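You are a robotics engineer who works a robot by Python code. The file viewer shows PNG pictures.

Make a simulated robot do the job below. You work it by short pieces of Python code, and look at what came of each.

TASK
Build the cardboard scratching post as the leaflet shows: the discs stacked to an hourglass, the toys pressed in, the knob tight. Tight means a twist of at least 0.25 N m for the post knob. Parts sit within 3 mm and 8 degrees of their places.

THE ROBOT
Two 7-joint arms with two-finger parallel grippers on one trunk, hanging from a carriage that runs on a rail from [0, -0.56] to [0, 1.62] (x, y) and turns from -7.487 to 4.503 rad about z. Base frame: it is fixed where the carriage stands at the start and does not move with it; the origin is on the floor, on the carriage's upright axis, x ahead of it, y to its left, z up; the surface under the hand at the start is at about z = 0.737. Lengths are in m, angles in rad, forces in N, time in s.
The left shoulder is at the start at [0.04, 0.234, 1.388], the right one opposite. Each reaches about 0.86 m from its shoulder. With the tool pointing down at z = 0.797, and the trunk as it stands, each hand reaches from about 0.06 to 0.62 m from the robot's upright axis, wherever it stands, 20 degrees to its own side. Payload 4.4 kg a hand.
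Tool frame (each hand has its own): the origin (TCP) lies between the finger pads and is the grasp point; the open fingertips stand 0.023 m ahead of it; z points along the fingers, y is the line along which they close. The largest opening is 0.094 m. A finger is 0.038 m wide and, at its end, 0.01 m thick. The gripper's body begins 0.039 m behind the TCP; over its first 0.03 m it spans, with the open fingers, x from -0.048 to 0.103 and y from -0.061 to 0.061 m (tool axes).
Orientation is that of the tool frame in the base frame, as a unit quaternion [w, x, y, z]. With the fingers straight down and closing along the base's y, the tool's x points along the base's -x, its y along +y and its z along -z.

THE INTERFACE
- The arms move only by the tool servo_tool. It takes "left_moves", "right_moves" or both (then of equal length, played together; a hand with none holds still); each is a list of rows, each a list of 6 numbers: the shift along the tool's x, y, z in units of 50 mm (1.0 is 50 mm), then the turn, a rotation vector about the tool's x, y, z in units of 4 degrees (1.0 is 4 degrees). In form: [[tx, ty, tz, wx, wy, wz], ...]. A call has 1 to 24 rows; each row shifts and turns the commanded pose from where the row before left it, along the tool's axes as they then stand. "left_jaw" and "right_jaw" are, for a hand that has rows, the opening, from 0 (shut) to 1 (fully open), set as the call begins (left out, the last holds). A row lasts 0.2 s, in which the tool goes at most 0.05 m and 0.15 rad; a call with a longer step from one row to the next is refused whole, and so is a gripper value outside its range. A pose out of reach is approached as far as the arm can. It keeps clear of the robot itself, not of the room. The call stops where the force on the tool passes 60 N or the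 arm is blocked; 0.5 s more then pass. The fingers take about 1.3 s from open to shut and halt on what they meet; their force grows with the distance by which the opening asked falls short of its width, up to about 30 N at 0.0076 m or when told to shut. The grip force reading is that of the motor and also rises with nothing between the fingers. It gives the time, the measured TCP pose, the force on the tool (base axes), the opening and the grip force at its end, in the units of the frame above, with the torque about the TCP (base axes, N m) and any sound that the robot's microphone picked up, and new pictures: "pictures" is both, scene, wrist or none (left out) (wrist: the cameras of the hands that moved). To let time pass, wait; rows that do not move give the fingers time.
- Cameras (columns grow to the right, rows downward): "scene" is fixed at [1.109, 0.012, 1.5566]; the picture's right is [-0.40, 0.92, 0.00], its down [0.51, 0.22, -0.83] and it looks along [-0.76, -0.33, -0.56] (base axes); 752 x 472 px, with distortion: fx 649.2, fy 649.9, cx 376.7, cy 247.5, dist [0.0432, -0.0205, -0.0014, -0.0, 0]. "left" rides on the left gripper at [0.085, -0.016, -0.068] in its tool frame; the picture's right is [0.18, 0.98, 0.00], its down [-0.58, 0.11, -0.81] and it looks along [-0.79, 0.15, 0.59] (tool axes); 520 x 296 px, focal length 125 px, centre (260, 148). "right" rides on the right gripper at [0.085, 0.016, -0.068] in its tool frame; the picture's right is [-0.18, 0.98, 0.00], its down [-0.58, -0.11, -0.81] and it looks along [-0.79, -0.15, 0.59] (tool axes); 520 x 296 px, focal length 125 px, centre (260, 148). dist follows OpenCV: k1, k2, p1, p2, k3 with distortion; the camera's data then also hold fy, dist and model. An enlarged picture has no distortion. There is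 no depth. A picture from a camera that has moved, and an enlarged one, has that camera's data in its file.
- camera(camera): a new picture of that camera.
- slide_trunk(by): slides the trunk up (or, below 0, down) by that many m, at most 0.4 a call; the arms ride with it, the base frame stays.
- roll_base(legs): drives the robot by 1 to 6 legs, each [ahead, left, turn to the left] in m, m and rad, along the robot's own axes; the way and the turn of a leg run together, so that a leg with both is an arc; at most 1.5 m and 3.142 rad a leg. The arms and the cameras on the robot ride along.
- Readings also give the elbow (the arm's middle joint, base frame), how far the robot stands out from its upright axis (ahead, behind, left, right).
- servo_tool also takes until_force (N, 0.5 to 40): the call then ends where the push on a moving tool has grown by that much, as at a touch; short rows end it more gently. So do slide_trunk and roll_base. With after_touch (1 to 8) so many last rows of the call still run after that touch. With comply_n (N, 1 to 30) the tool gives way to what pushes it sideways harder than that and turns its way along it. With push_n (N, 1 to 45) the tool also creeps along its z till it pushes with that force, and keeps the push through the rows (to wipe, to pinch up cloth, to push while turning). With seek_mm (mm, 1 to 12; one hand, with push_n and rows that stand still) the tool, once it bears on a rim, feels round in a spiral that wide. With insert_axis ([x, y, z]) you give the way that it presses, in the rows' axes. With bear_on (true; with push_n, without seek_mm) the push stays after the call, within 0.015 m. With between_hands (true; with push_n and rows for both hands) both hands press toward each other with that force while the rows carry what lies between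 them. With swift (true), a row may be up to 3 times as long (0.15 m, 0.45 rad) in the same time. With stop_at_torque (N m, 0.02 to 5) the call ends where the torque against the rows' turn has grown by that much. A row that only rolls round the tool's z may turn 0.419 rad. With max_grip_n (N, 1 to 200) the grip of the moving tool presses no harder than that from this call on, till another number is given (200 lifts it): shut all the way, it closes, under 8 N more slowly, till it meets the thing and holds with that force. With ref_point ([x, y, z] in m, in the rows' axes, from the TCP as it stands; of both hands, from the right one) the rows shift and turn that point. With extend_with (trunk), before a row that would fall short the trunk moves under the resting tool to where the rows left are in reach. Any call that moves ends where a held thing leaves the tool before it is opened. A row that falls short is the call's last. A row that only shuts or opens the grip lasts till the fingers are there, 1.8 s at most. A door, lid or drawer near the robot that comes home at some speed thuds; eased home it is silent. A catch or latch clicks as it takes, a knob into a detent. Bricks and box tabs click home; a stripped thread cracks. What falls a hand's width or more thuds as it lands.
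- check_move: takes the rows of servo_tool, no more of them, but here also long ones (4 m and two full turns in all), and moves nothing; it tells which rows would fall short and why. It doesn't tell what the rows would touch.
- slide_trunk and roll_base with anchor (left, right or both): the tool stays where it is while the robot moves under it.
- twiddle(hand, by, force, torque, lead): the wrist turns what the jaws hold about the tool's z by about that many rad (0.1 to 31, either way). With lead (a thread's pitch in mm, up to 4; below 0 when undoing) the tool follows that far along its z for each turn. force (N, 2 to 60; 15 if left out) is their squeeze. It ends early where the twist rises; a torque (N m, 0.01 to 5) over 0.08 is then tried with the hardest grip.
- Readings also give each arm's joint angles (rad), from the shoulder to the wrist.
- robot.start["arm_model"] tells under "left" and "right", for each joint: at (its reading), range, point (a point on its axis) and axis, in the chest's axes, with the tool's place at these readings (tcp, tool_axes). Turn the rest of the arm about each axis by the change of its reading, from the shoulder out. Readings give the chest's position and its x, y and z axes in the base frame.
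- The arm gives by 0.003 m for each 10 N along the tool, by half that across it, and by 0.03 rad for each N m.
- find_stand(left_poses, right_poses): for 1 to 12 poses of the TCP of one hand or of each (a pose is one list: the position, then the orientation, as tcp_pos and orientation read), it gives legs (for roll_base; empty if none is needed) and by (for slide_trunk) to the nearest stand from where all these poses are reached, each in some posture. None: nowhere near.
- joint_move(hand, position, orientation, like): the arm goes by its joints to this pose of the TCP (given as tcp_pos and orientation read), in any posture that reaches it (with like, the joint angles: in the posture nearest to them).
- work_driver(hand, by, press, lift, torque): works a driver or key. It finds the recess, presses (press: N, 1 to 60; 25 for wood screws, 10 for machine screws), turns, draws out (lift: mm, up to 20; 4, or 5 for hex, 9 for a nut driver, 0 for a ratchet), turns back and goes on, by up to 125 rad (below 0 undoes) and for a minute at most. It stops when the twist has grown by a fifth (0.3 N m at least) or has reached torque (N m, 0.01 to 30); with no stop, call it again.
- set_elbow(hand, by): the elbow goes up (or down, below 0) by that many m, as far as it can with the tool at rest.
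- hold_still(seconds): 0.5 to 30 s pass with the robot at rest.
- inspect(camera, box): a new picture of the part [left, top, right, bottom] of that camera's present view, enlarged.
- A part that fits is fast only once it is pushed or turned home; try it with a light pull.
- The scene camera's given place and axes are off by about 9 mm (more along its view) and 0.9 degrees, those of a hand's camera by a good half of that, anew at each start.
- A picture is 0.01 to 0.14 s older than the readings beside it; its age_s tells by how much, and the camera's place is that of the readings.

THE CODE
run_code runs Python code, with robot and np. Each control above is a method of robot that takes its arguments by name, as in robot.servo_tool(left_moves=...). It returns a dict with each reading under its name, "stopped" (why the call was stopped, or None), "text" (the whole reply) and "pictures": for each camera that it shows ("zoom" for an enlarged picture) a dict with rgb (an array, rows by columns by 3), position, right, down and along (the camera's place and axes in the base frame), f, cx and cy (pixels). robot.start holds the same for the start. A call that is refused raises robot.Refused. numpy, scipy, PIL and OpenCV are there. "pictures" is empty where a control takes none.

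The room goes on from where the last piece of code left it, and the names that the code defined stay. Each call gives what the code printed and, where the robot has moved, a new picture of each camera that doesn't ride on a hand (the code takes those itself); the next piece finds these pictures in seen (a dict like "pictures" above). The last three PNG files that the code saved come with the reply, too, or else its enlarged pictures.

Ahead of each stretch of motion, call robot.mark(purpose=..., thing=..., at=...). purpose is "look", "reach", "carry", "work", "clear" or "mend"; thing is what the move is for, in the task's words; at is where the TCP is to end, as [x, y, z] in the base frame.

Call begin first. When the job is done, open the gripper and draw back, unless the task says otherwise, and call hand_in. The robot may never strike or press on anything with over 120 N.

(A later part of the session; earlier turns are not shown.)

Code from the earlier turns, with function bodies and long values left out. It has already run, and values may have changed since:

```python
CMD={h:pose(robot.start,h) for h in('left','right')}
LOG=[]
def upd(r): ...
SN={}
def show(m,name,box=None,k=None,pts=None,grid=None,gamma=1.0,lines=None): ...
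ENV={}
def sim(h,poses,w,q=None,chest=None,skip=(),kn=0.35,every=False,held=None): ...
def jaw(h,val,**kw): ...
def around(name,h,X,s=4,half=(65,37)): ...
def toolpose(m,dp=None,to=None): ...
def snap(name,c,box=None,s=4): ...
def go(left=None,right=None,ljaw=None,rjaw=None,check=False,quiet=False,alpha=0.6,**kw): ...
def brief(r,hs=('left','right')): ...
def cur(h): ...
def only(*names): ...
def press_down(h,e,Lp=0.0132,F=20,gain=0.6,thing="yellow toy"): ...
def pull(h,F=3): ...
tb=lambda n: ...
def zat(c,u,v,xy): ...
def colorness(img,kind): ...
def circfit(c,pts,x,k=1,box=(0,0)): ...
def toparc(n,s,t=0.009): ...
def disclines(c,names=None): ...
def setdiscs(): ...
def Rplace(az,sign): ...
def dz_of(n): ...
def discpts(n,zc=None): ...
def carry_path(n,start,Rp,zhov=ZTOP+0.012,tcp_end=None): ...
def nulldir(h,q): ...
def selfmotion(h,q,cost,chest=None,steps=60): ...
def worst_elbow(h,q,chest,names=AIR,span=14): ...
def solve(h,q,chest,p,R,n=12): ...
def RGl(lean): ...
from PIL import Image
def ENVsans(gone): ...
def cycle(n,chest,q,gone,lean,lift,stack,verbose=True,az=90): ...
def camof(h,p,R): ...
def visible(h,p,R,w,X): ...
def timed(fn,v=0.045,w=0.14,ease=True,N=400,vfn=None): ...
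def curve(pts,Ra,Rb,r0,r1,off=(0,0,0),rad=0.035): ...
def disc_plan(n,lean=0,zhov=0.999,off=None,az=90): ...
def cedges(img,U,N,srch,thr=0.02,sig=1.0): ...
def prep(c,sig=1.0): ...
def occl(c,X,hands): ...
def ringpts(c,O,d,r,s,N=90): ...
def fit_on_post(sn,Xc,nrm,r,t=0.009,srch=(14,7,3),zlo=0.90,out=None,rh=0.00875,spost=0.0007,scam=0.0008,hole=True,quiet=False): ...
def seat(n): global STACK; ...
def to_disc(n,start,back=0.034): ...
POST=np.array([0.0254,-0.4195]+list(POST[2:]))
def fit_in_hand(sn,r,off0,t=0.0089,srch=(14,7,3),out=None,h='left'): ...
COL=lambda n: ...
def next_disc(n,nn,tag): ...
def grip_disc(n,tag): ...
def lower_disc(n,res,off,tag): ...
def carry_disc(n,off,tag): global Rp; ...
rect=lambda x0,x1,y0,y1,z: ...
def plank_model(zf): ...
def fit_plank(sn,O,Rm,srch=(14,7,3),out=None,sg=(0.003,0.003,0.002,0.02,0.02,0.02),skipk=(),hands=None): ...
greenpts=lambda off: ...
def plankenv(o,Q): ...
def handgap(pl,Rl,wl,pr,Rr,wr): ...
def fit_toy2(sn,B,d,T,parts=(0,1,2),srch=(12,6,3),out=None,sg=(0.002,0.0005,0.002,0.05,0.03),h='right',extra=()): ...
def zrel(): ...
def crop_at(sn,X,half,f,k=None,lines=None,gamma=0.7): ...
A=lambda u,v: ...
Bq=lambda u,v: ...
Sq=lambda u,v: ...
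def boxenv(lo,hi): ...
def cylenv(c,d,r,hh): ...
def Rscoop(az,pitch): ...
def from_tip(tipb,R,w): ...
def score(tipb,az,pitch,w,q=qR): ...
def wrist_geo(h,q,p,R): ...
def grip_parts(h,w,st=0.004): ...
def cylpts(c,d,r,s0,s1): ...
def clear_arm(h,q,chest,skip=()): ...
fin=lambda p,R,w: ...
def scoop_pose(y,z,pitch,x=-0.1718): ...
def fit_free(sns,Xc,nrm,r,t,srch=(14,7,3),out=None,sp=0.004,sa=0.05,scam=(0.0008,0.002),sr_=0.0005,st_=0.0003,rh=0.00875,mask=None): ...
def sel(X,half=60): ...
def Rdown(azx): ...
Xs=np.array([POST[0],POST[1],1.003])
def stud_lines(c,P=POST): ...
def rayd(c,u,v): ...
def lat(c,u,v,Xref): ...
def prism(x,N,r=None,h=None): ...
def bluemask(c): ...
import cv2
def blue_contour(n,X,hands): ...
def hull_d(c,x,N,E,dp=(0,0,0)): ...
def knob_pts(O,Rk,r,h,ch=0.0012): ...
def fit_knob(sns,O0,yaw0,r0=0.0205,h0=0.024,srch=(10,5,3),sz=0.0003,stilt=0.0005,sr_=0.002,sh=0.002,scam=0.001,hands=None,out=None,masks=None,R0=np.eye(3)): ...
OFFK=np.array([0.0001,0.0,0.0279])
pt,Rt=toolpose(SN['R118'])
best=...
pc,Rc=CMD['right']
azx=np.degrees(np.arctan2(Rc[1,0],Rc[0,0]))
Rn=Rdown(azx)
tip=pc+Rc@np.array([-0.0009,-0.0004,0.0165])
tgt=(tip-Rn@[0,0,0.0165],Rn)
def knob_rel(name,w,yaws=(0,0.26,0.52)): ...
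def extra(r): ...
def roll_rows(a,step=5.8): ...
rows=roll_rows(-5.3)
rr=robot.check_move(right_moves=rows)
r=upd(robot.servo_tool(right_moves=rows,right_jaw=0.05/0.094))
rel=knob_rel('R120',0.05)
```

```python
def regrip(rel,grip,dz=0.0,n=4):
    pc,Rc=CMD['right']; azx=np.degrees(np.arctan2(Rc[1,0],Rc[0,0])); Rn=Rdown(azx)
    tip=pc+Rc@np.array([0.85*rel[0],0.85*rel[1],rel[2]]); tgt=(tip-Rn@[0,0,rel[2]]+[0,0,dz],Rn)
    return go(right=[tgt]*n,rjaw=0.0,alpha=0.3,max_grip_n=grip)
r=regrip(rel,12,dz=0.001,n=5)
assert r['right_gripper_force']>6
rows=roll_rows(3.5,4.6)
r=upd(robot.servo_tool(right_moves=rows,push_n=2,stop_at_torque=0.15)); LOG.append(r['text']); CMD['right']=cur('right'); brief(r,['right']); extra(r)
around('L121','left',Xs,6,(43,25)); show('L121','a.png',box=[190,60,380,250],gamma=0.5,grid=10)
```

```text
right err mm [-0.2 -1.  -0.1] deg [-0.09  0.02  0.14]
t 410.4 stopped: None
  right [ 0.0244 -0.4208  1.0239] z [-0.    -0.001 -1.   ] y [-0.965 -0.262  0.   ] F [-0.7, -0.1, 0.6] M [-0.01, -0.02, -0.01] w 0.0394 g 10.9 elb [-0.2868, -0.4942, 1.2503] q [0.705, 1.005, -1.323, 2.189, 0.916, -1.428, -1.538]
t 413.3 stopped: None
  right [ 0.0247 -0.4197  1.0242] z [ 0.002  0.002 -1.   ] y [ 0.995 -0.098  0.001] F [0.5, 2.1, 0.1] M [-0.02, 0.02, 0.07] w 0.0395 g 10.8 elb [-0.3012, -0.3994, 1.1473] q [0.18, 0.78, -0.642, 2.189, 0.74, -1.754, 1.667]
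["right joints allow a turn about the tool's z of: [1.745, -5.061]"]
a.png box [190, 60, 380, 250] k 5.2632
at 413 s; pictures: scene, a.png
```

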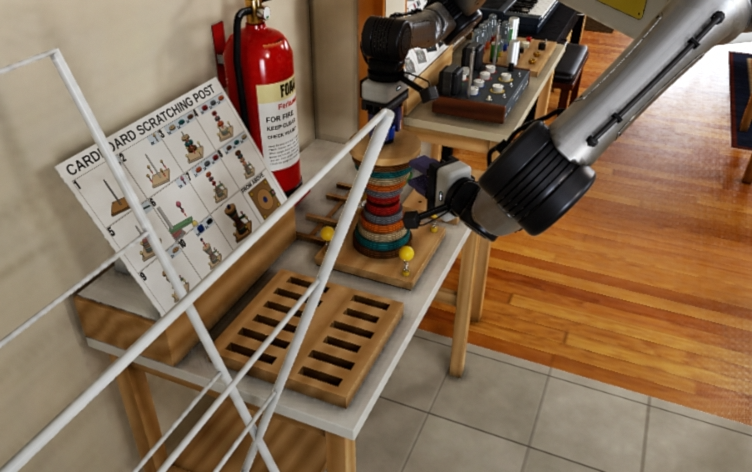

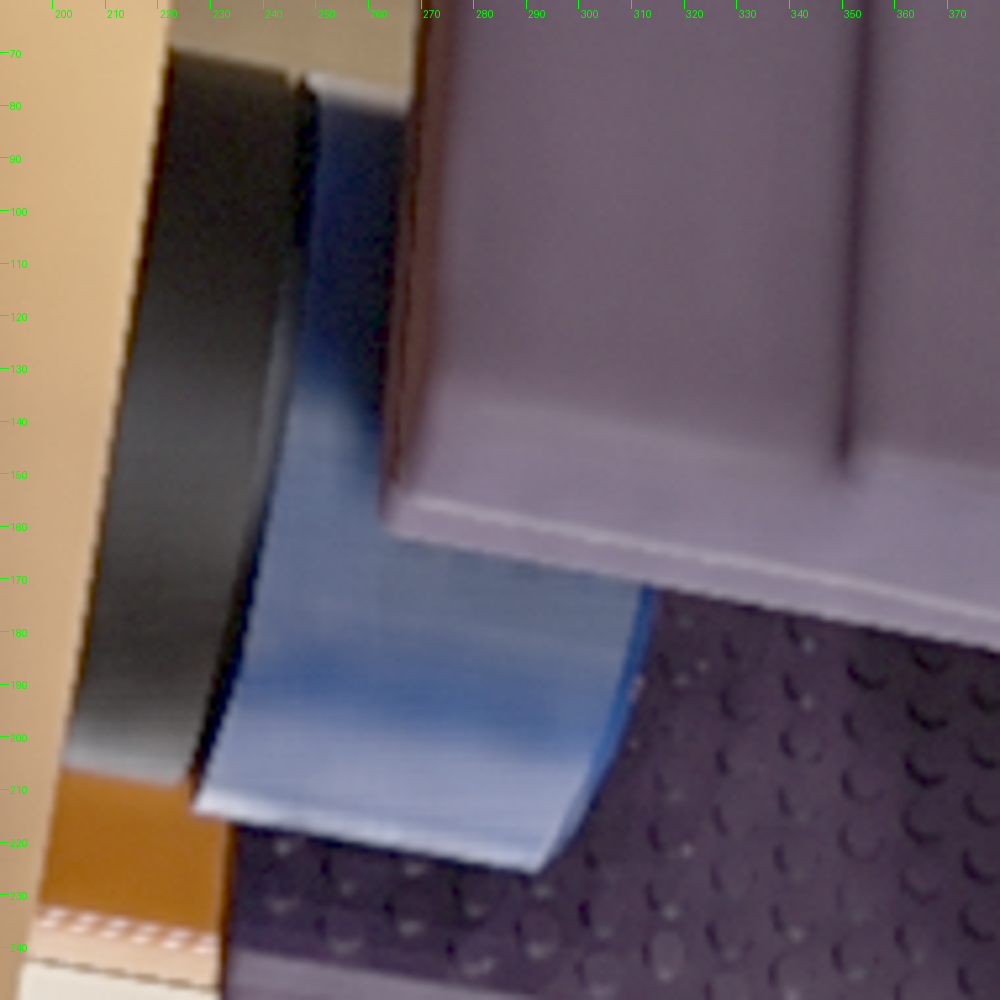

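```python
def wind_back(a):
    jaw('right',0.048/0.094)
    rows=roll_rows(-a); rr=robot.check_move(right_moves=rows); assert 'every row is in reach' in rr['text'],rr['text']
    r=upd(robot.servo_tool(right_moves=rows)); LOG.append(r['text']); CMD['right']=cur('right'); brief(r,['right']); return r
wind_back(3.7)
rel=knob_rel('R122',0.048); assert np.hypot(*rel[:2])<0.003
r=regrip(rel,12,n=5); assert r['right_gripper_force']>6
rows=roll_rows(3.7,3.6)
r=upd(robot.servo_tool(right_moves=rows,push_n=2,stop_at_torque=0.15)); LOG.append(r['text']); CMD['right']=cur('right'); brief(r,['right']); extra(r)
around('L123','left',Xs,6,(43,25)); show('L123','a.png',box=[190,60,380,250],gamma=0.5,grid=10)
```

```text
t 414.1 stopped: None
  right [ 0.0262 -0.4213  1.0229] z [ 0.     0.001 -1.   ] y [ 0.994 -0.105  0.   ] F [-0.7, -0.4, -0.3] M [0.01, 0.04, -0.03] w 0.0481 g 0.0 elb [-0.2995, -0.3957, 1.1478] q [0.18, 0.78, -0.639, 2.185, 0.742, -1.756, 1.67]
t 416.8 stopped: None
  right [ 0.0256 -0.4214  1.0229] z [-0.002 -0.004 -1.   ] y [-0.893 -0.45   0.004] F [0.5, -0.3, 0.0] M [-0.01, -0.03, 0.03] w 0.0481 g 0.2 elb [-0.2832, -0.4902, 1.2519] q [0.717, 1.005, -1.34, 2.187, 0.915, -1.424, -1.735]
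knob [ 0.0254 -0.42    0.9952] rel tool [-0.0006 -0.0002  0.0275] vertex az 19.0 cost 0.76
right err mm [-0.1 -0.5 -0.2] deg [ 0.5  -0.09 -0.4 ]
t 417.9 stopped: None
  right [ 0.0256 -0.4213  1.0225] z [ 0.001  0.008 -1.   ] y [-0.897 -0.443 -0.004] F [0.4, -0.1, 0.0] M [0.02, -0.01, -0.01] w 0.0396 g 12.0 elb [-0.2881, -0.4855, 1.2502] q [0.714, 1.009, -1.335, 2.183, 0.927, -1.412, -1.737]
t 421.5 stopped: None
  right [ 0.025  -0.4192  1.0214] z [ 0.006  0.006 -1.   ] y [ 0.995 -0.098  0.005] F [-3.0, 3.3, 4.0] M [0.08, 0.0, 0.04] w 0.0396 g 11.4 elb [-0.2958, -0.3947, 1.1435] q [0.162, 0.766, -0.618, 2.185, 0.733, -1.761, 1.649]
["right joints allow a turn about the tool's z of: [1.745, -5.061]"]
a.png box [190, 60, 380, 250] k 5.2632
at 422 s; pictures: scene, a.png
```

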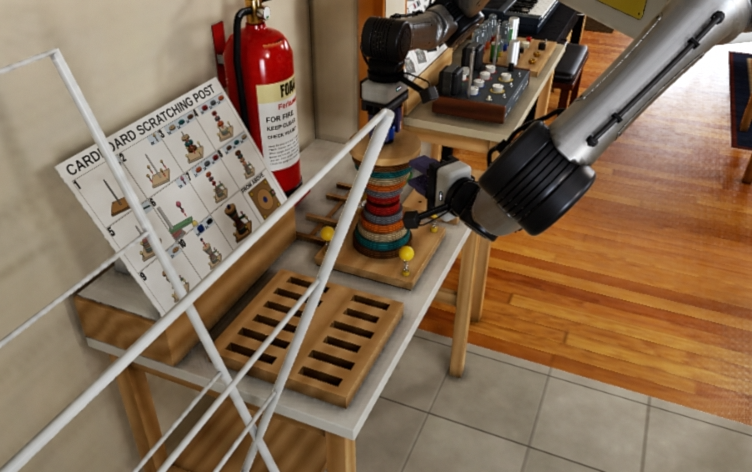

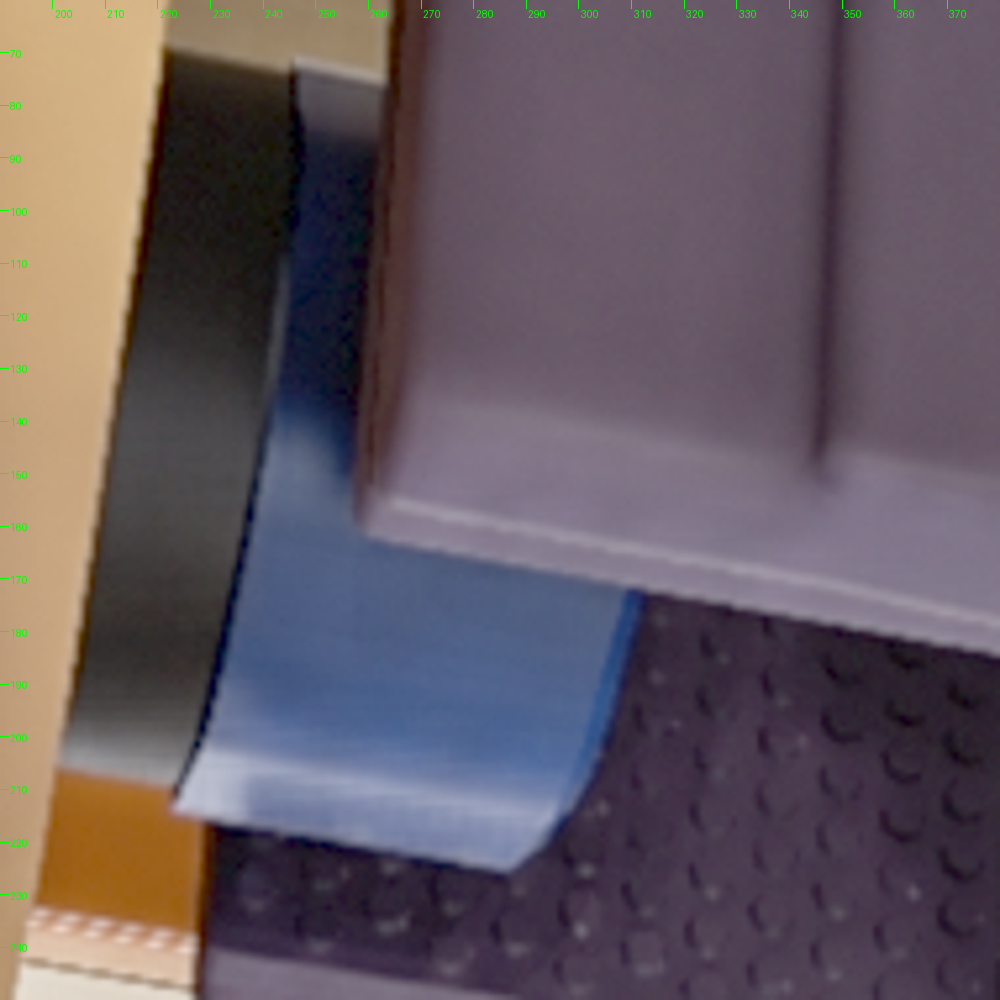

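```python
p,R=cur('right'); sh=R.T@np.array([-0.0004,0.0005,0])/0.05
rows=[[float(sh[0]),float(sh[1]),0,0,0,0],[0]*6]+[[0,0,0,0,0,1.0]]*14
r=upd(robot.servo_tool(right_moves=rows,right_jaw=0.0,max_grip_n=25,stop_at_torque=0.2)); LOG.append(r['text']); CMD['right']=cur('right'); brief(r,['right']); extra(r)
around('L124','left',Xs,6,(43,25)); show('L124','a.png',box=[190,60,380,250],gamma=0.5,grid=10)
```

```text
t 425.1 stopped: None
  right [ 0.0259 -0.4201  1.0225] z [ 0.006 -0.    -1.   ] y [ 0.474 -0.88   0.003] F [3.3, 3.2, 2.5] M [-0.27, -0.04, 0.04] w 0.0387 g 23.1 elb [-0.2849, -0.3474, 1.1106] q [0.054, 0.628, -0.442, 2.187, 0.621, -1.873, 2.482]
["right joints allow a turn about the tool's z of: [0.698, -6.109]"]
a.png box [190, 60, 380, 250] k 5.2632
at 425 s; pictures: scene, a.png
```

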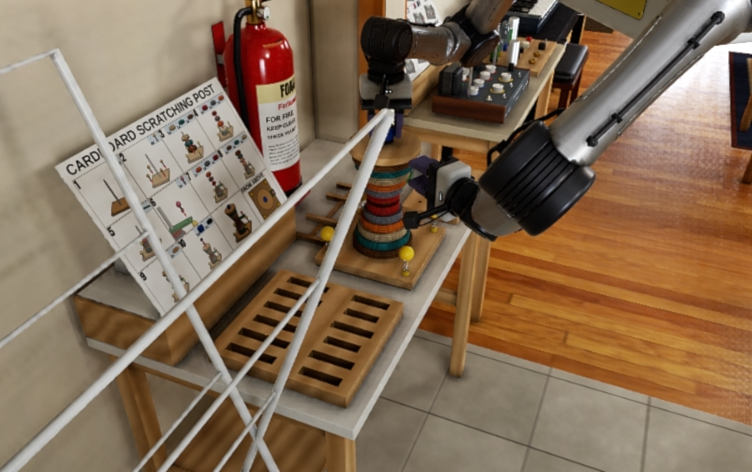

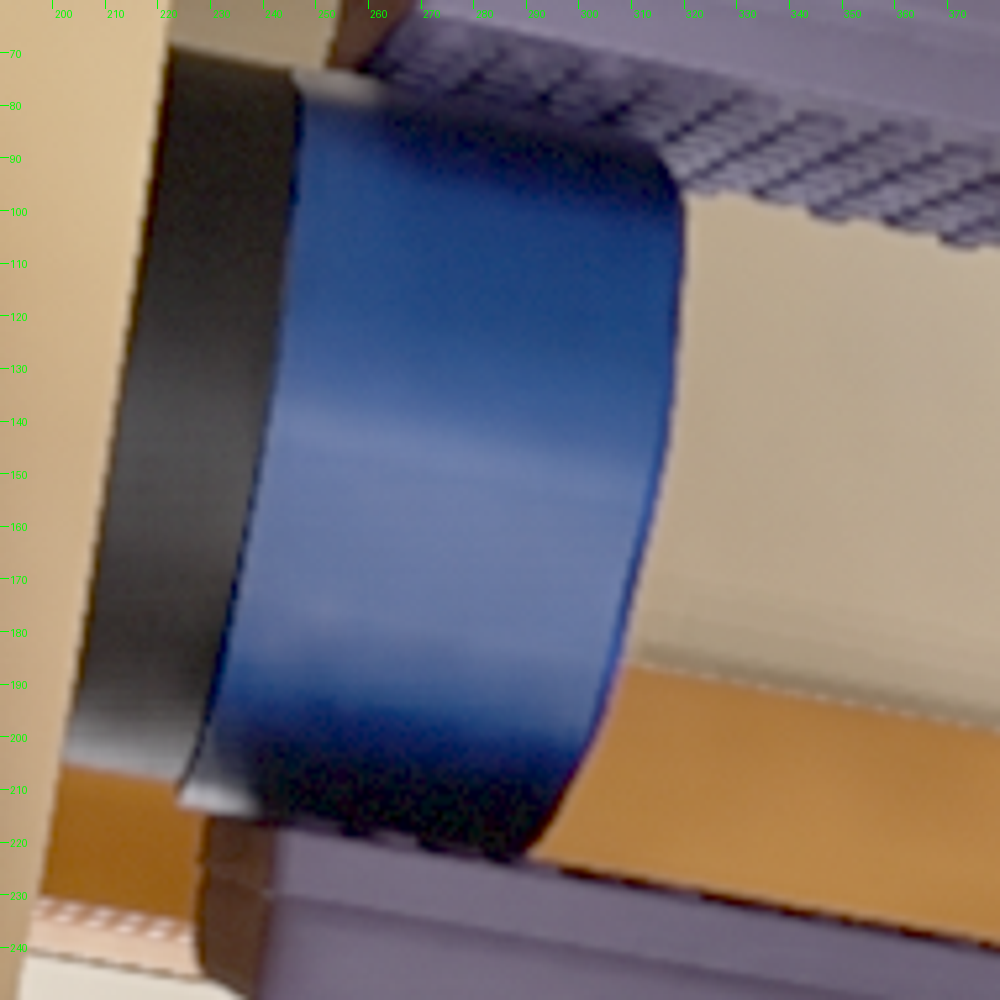

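```python
wind_back(3.4)
rel=knob_rel('R125',0.048); assert np.hypot(*rel[:2])<0.003
r=regrip(rel,25,n=5); assert r['right_gripper_force']>15
rows=[[0,0,0,0,0,1.2]]*22
r=upd(robot.servo_tool(right_moves=rows,stop_at_torque=0.2)); LOG.append(r['text']); CMD['right']=cur('right'); brief(r,['right']); extra(r)
around('L126','left',Xs,6,(43,25)); show('L126','a.png',box=[190,60,380,250],gamma=0.5,grid=10)
snap('L126f','left',[40,0,440,222],3); show('L126f','c.png',gamma=0.7)
```

```text
t 426.4 stopped: None
  right [ 0.0254 -0.4203  1.0225] z [ 0.006 -0.002 -1.   ] y [ 0.471 -0.882  0.005] F [-0.4, -0.8, 0.1] M [0.03, 0.02, 0.02] w 0.0481 g 0.0 elb [-0.2868, -0.3512, 1.1094] q [0.054, 0.627, -0.44, 2.189, 0.618, -1.873, 2.484]
t 428.8 stopped: None
  right [ 0.0253 -0.4191  1.0216] z [ 0. -0. -1.] y [-0.687  0.726 -0.   ] F [-0.4, 0.2, 0.2] M [-0.01, 0.03, 0.01] w 0.0481 g 0.0 elb [-0.2943, -0.4712, 1.2257] q [0.555, 0.976, -1.147, 2.185, 0.88, -1.497, -0.52]
knob [ 0.0242 -0.4195  0.993 ] rel tool [0.0001 0.0002 0.0261] vertex az 20.3 cost 0.86
right err mm [0.2 0.  0.8] deg [ 0.26 -0.25 -0.08]
t 429.9 stopped: None
  right [ 0.0252 -0.4192  1.0216] z [ 0.005  0.004 -1.   ] y [-0.685  0.728 -0.001] F [0.3, 0.2, -0.1] M [0.01, 0.06, 0.01] w 0.0391 g 23.0 elb [-0.2963, -0.4723, 1.2287] q [0.553, 0.979, -1.143, 2.185, 0.883, -1.491, -0.524]
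t 434.7 stopped: None
  right [ 0.0259 -0.4198  1.0208] z [-0.001 -0.001 -1.   ] y [ 0.884  0.467 -0.001] F [-1.3, -1.9, -3.7] M [-0.12, 0.25, 0.05] w 0.0391 g 23.5 elb [-0.3006, -0.4283, 1.1748] q [0.293, 0.867, -0.806, 2.187, 0.798, -1.663, 1.18]
["right joints allow a turn about the tool's z of: [2.269, -4.538]"]
a.png box [190, 60, 380, 250] k 5.2632
c.png box [0, 0, 1200, 666] k 1.1667
at 435 s; pictures: scene, a.png, c.png
```

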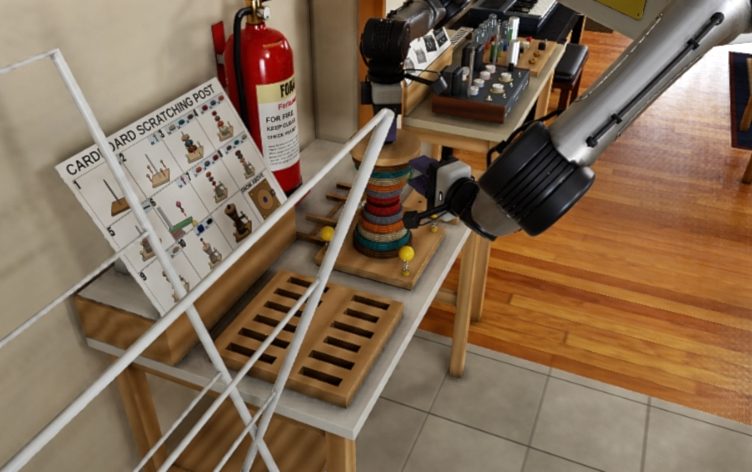

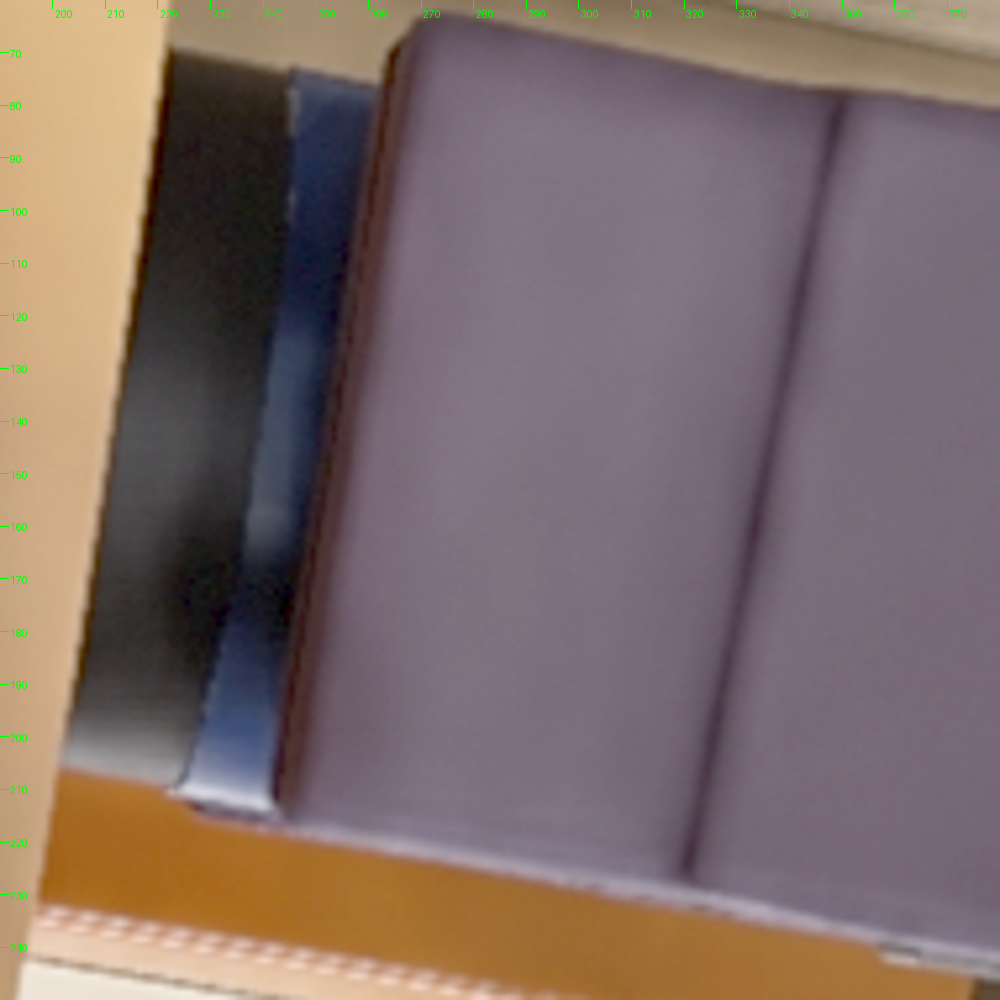

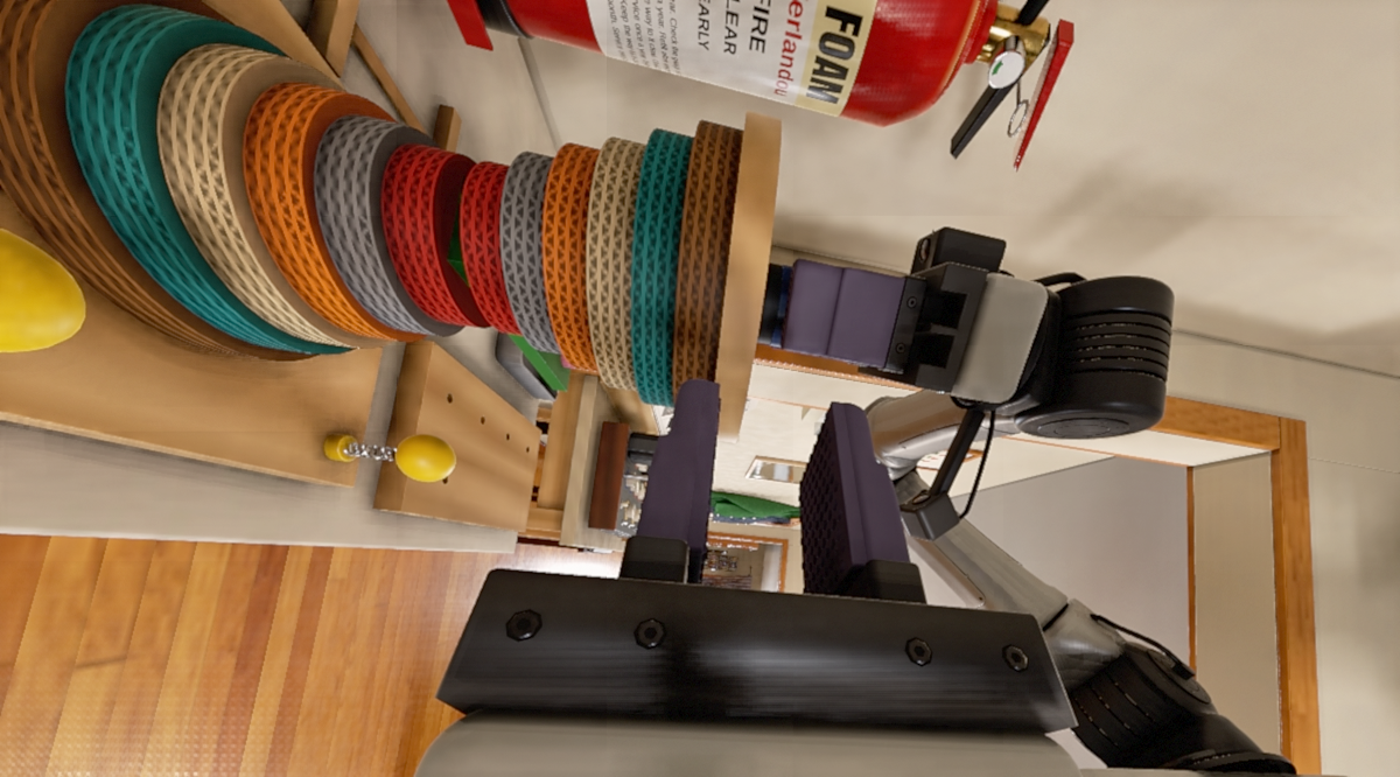

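```python
rows=[[0,0,0,0,0,1.1]]*18
r=upd(robot.servo_tool(right_moves=rows,push_n=2,stop_at_torque=0.2)); LOG.append(r['text']); CMD['right']=cur('right'); brief(r,['right']); extra(r)
around('L127','left',Xs,6,(43,25)); show('L127','a.png',box=[190,60,380,250],gamma=0.5,grid=10)
snap('R127','right',[195,50,325,170],6); show('R127','b.png',gamma=0.6)
```

```text
t 436.8 stopped: stopped in row 7 (right hand): the torque grew by the amount asked; the commanded pose is now the measured one
  right [ 0.0261 -0.4199  1.0207] z [-0.003  0.001 -1.   ] y [ 1.    -0.    -0.003] F [-0.4, 0.4, 0.8] M [-0.01, -0.08, -0.2] w 0.0391 g 22.9 elb [-0.2998, -0.4079, 1.1533] q [0.213, 0.81, -0.695, 2.185, 0.757, -1.724, 1.6]
["right joints allow a turn about the tool's z of: [1.745, -5.061]", 'stopped in row 7 (right hand): the torque grew by the amount asked; the commanded pose is now the measured one']
a.png box [190, 60, 380, 250] k 5.2632
b.png box [0, 0, 780, 720] k 1.3889
at 437 s; pictures: scene, a.png, b.png
```

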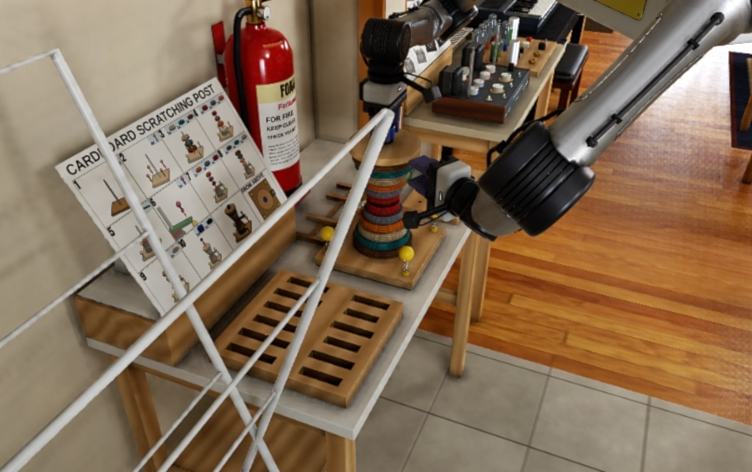

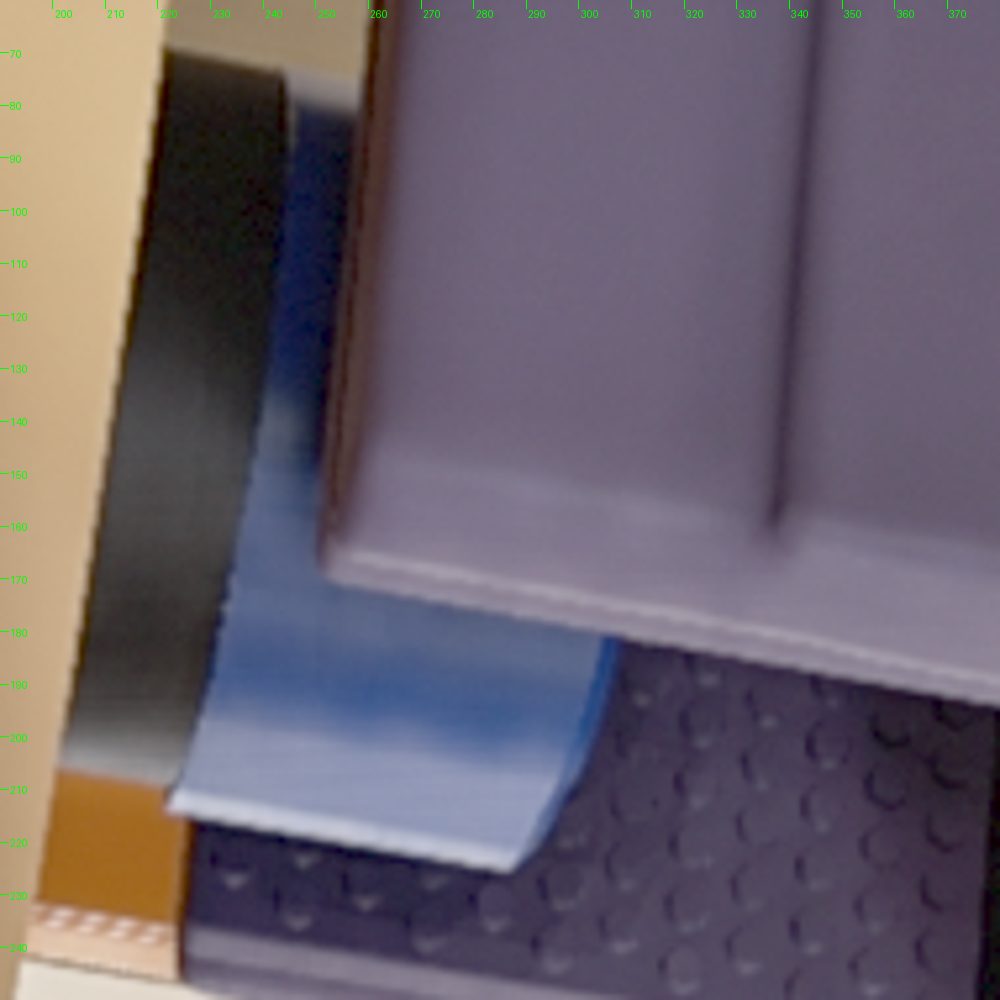

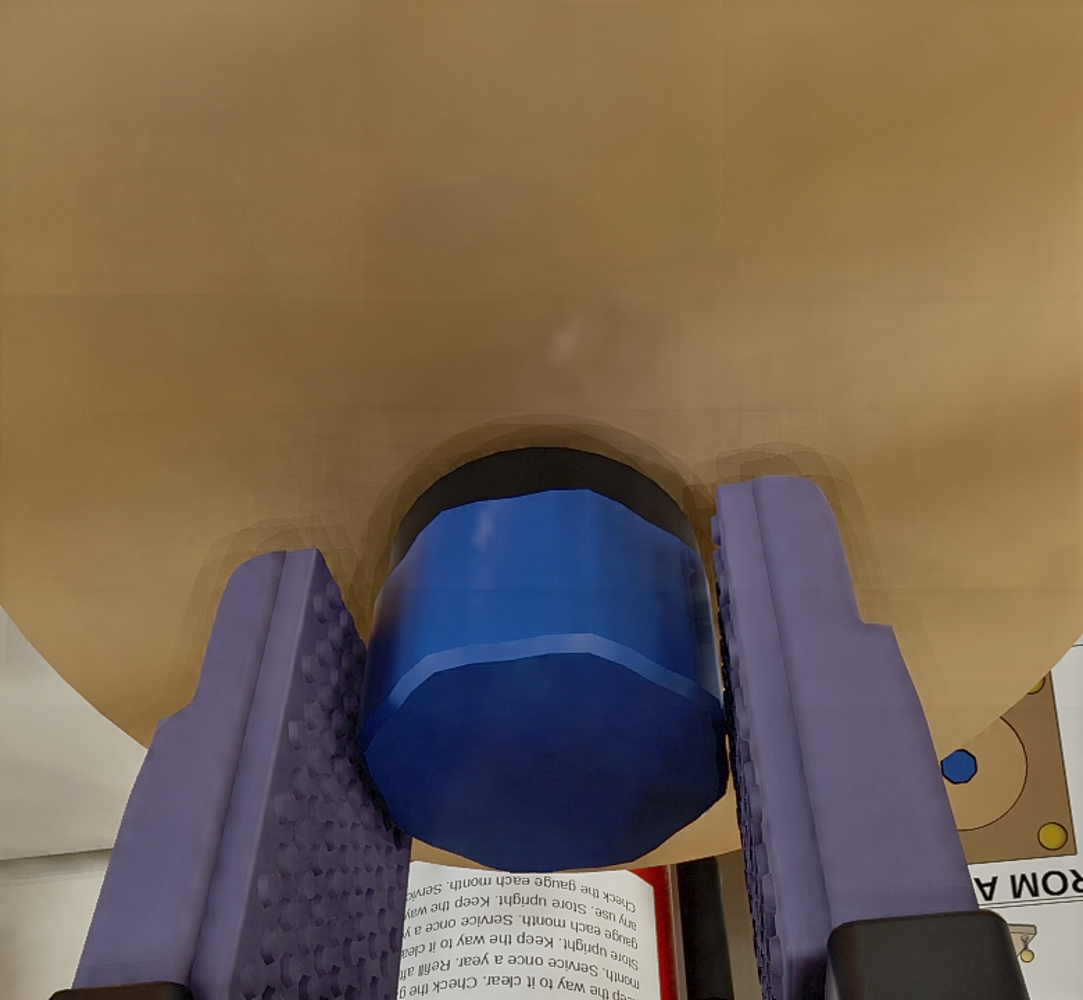

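```python
def base_shift(n0,n1,boxes=((265,355,310,410),(335,365,400,420),(0,190,80,310))):
    a=cv2.cvtColor(SN[n0]['rgb'],cv2.COLOR_RGB2GRAY).astype(np.float32); b=cv2.cvtColor(SN[n1]['rgb'],cv2.COLOR_RGB2GRAY).astype(np.float32); out=[]
    for x0,y0,x1,y1 in boxes:
        W=np.eye(2,3,dtype=np.float32)
        try: cv2.findTransformECC(a[y0:y1,x0:x1],b[y0:y1,x0:x1],W,cv2.MOTION_TRANSLATION,(3,100,1e-5),None,3); out.append(W[:,2].round(2).tolist())
        except Exception as e: out.append(None)
    return out
snap('L127f','left',[40,0,440,222],3); print('base vs before knob',base_shift('L104','L126f'),base_shift('L104','L127f'))
Mz=[]
for i in range(6):
    r=upd(robot.servo_tool(right_moves=[[0,0,0,0,0,0.25],[0]*6,[0]*6],right_jaw=0.0,max_grip_n=200)); LOG.append(r['text'])
    Mz.append(r['right_moment'][2]); print(r['clock'],r['right_moment'],r['right_wrist_force'],r['right_joint angles'][6],r['right_gripper_force'],r['stopped'])
    if Mz[-1]>=0.30: break
CMD['right']=cur('right'); extra(r); print([l for l in r['text'].split('\n') if 'mean' in l])
snap('L128f','left',[40,0,440,222],3); print('base',base_shift('L104','L128f'))
```

```text
base vs before knob [[-0.6800000071525574, 0.4699999988079071], [-0.49000000953674316, 0.3199999928474426], [-1.7899999618530273, 0.550000011920929]] [[-0.28999999165534973, 0.4099999964237213], [-0.23999999463558197, 0.3499999940395355], [-0.15000000596046448, 1.1399999856948853]]
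437.4 [-0.03, -0.12, 0.18] [-0.1, -0.6, -0.6] 1.602 30.3 None
438.1 [-0.09, -0.2, 0.22] [-1.5, 0.0, -0.3] 1.616 30.0 None
438.8 [0.03, 0.22, 0.31] [0.8, 0.0, -0.1] 1.628 29.9 None
["right joints allow a turn about the tool's z of: [1.745, -5.061]"]
['left_mean force: [-0.09, 0.13, 0.01]', 'right_mean force: [0.39, -0.09, 0.13]']
base [[-0.3499999940395355, 0.6899999976158142], [-0.23999999463558197, 0.5199999809265137], [-0.07999999821186066, 1.4900000095367432]]
at 439 s; pictures: scene, 2368_zoom.png, 2369_zoom.png, 2370_zoom.png
```

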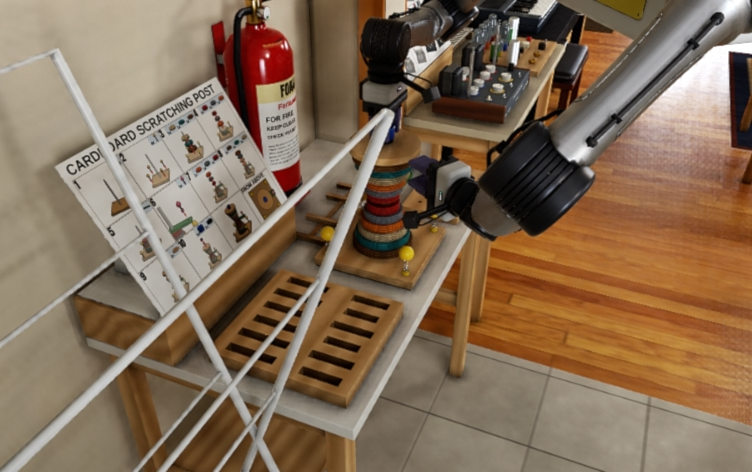

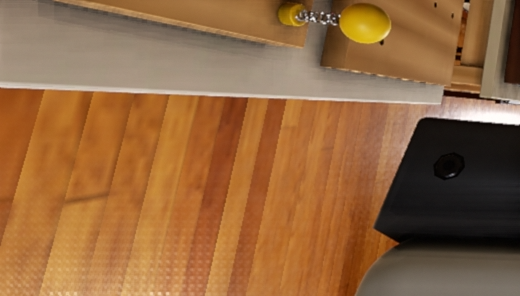

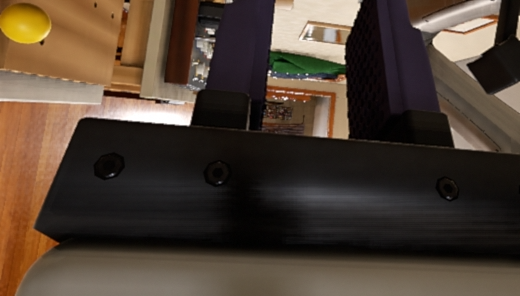

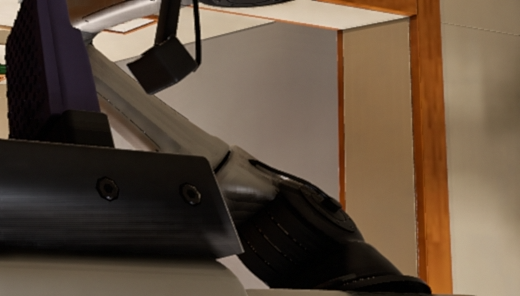

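```python
for i in range(3):
    r=upd(robot.servo_tool(right_moves=[[0,0,0,0,0,0.25],[0]*6,[0]*6])); LOG.append(r['text'])
    Mz.append(r['right_moment'][2]); print(r['clock'],r['right_moment'],r['right_wrist_force'],r['right_joint angles'][6],r['right_gripper_force'],r['stopped'])
    if Mz[-1]>=0.36: break
CMD['right']=cur('right'); extra(r)
snap('L129f','left',[40,0,440,222],3); print('base',base_shift('L104','L129f'))
snap('R129','right',[195,50,325,170],6)
M=Image.new('RGB',(1400,700))
for i,n in enumerate(('L104','L129f')): M.paste(Image.fromarray(SN[n]['rgb']).crop([380,220,560,400]).resize((700,700),Image.BICUBIC),(700*i,0))
M.save('a.png'); show('R129','b.png',gamma=0.6)
```

```text
439.5 [-0.12, 0.01, 0.28] [-1.2, -0.8, 1.5] 1.644 29.6 None
440.4 [0.18, -0.03, 0.33] [3.3, -0.7, 0.2] 1.658 29.6 None
441.0 [0.06, 0.05, 0.38] [1.9, 0.2, -0.5] 1.672 30.1 None
["right joints allow a turn about the tool's z of: [1.745, -5.061]"]
base [[0.3100000023841858, 0.33000001311302185], [0.3400000035762787, 0.36000001430511475], [2.109999895095825, 1.5399999618530273]]
b.png box [0, 0, 780, 720] k 1.3889
at 441 s; pictures: scene, a.png, b.png
```

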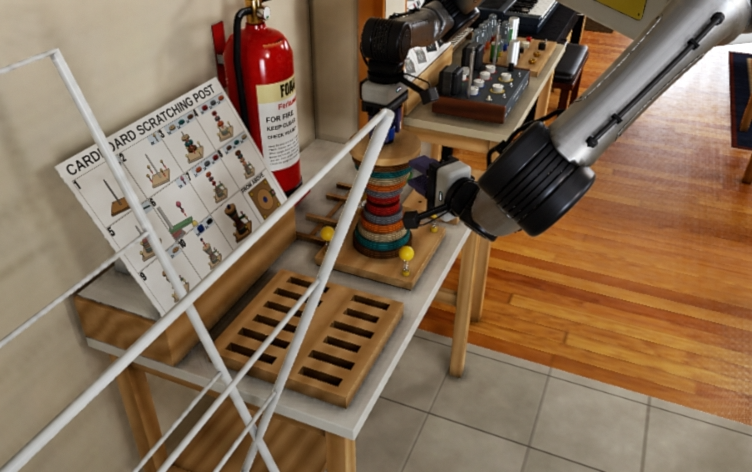

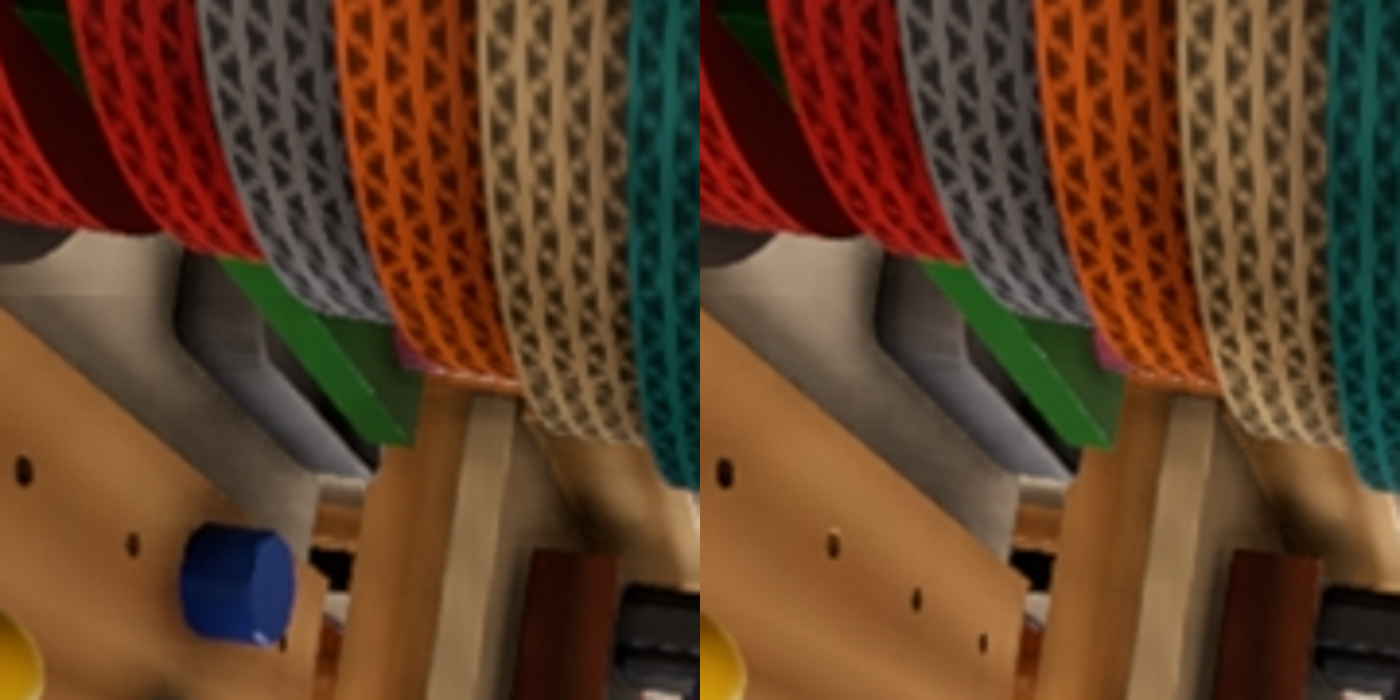

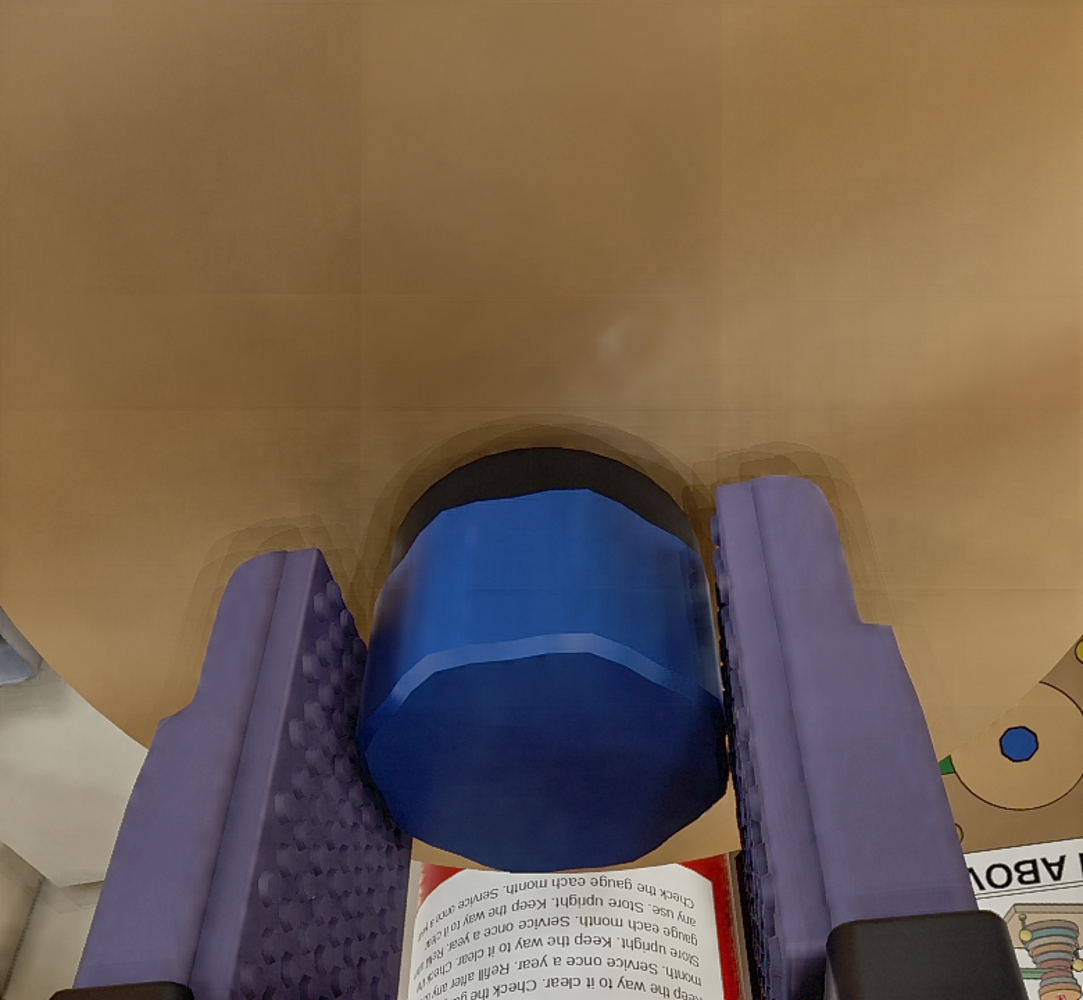

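```python
ENV['s_knob']=cylenv([POST[0],POST[1],1.0055],[0,0,1],0.02,0.0115)
p,R=cur('right'); pl,Rl=CMD['left']
endR=np.array([-0.15,-0.37,1.05])
fn=curve([p,p+[0,0,0.045],[-0.07,-0.41,1.068],endR],R,Rdown(100),0.04,0.0,rad=0.03)
psR=timed(fn,0.03,0.1)
endL=pl-0.065*Rl[:,2]
psL=[(pl+(endL-pl)*k,Rl) for k in (0.5-0.5*np.cos(np.pi*np.arange(1,len(psR)+1)/len(psR)))]
sim('right',psR,0.094); sim('left',psL,0.094)
print('gap',min(handgap(*a,0.094,*b,0.094) for a,b in zip(psL,psR)).round(3))
rr=go(left=psL,right=psR,check=True)
```

```text
right 9 rows; ikerr 0.0086 maxdq 0.13 lim 0.03 q [-0.02  1.51 -0.91  2.49  0.74 -1.11  1.67] elb [-0.427 -0.433  1.371] [(25.2, 'f+', 's_knob', 1), (27.1, 'f-', 's_knob', 0), (31.3, 'f+', 's_plate', 0), (31.5, 'f-', 's_plate', 0), (34.0, 'f+', 's_washer', 0), (34.3, 'f-', 's_washer', 0), (40.2, 'f+', 'post', 2)]
left 9 rows; ikerr 0.0000 maxdq 0.08 lim 0.37 q [ 0.63  0.54 -1.86  1.79 -1.79 -0.58  0.82] elb [0.457 0.078 1.14 ] [(64.3, 'f+', 's_brown1', 0), (64.5, 'f-', 's_brown1', 0), (65.7, 'f-', 's_plate', 0), (70.5, 'f-', 's_teal2', 0), (75.7, 'f+', 's_plate', 0), (76.5, 'f-', 's_tan2', 0), (80.0, 'f+', 's_teal2', 0)]
gap 0.062
every row is in reach
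at 441 s; pictures: scene
```

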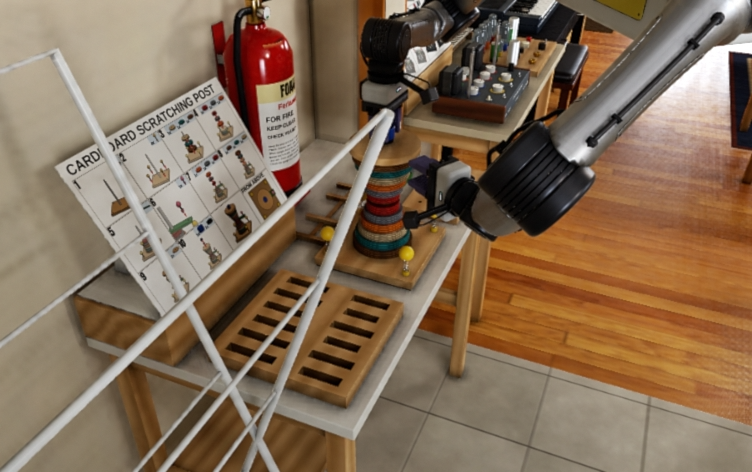

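```python
endR=np.array([-0.165,-0.395,1.04])
fn=curve([p,p+[0,0,0.045],[-0.07,-0.42,1.064],endR],R,Rdown(110),0.04,0.0,rad=0.03)
psR=timed(fn,0.03,0.1)
psL=[(pl+(endL-pl)*k,Rl) for k in (0.5-0.5*np.cos(np.pi*np.arange(1,len(psR)+1)/len(psR)))]
sim('right',psR,0.094)
rr=go(left=psL,right=psR,check=True); assert 'every row is in reach' in rr['text']
robot.mark(purpose='clear',thing='post knob',at=[float(v) for v in endR])
r=jaw('right',0.055/0.094); extra(r)
r=go(left=psL,right=psR,ljaw=1.0,rjaw=1.0)
snap('L130','left',[40,0,440,222],3); snap('R130','right',[0,0,520,222],3); around('S130','scene',np.array([0.02,-0.42,0.87]),4,(110,100))
show('L130','a.png',gamma=0.8); show('R130','b.png',gamma=0.8); show('S130','c.png',gamma=0.8)
```

```text
right 9 rows; ikerr 0.0000 maxdq 0.13 lim 0.08 q [-0.11  1.57 -0.83  2.43  0.76 -1.02  1.45] elb [-0.429 -0.435  1.392] [(24.2, 'f+', 's_knob', 3), (27.1, 'f-', 's_knob', 0), (32.0, 'f+', 's_plate', 0), (32.1, 'f-', 's_plate', 0), (34.4, 'f+', 's_washer', 0), (34.7, 'f-', 's_washer', 0), (38.0, 'f+', 'post', 2)]
every row is in reach
t 441.8 stopped: None
  right [ 0.0245 -0.4204  1.0205] z [ 0.     0.003 -1.   ] y [ 0.996 -0.092 -0.   ] F [-0.3, 0.1, 0.3] M [0.02, -0.03, -0.03] w 0.0551 g 0.0 elb [-0.3003, -0.4031, 1.1533] q [0.197, 0.799, -0.67, 2.185, 0.752, -1.737, 1.677]
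["right joints allow a turn about the tool's z of: [1.745, -5.061]"]
left err mm [ 0.5  1.1 -0. ] deg [-0.06 -0.08 -0.06]
right err mm [1.5 3.  0. ] deg [ 0.04 -0.22 -0.38]
t 444.1 stopped: None
  left [ 0.1546 -0.2452  0.9844] z [-0.498 -0.867 -0.003] y [-0.001 -0.002  1.   ] F [0.9, 0.1, 0.4] M [0.0, -0.02, -0.01] w 0.0942 g 0.0 elb [0.4743, 0.0159, 1.1724] q [0.85, 0.45, -2.162, 1.794, -1.595, -0.81, 0.777]
  right [-0.1643 -0.3922  1.0399] z [ 0.003  0.001 -1.   ] y [0.943 0.334 0.003] F [0.6, -0.6, -1.0] M [0.0, 0.01, 0.0] w 0.0941 g 0.1 elb [-0.4307, -0.4331, 1.3872] q [-0.389, 1.557, -0.548, 2.445, 0.757, -1.037, 1.461]
a.png box [0, 0, 1200, 666] k 1.1667
b.png box [0, 0, 1560, 666] k 0.8974
c.png box [0, 0, 880, 799] k 1.2516
at 444 s; pictures: scene, a.png, b.png, c.png
```

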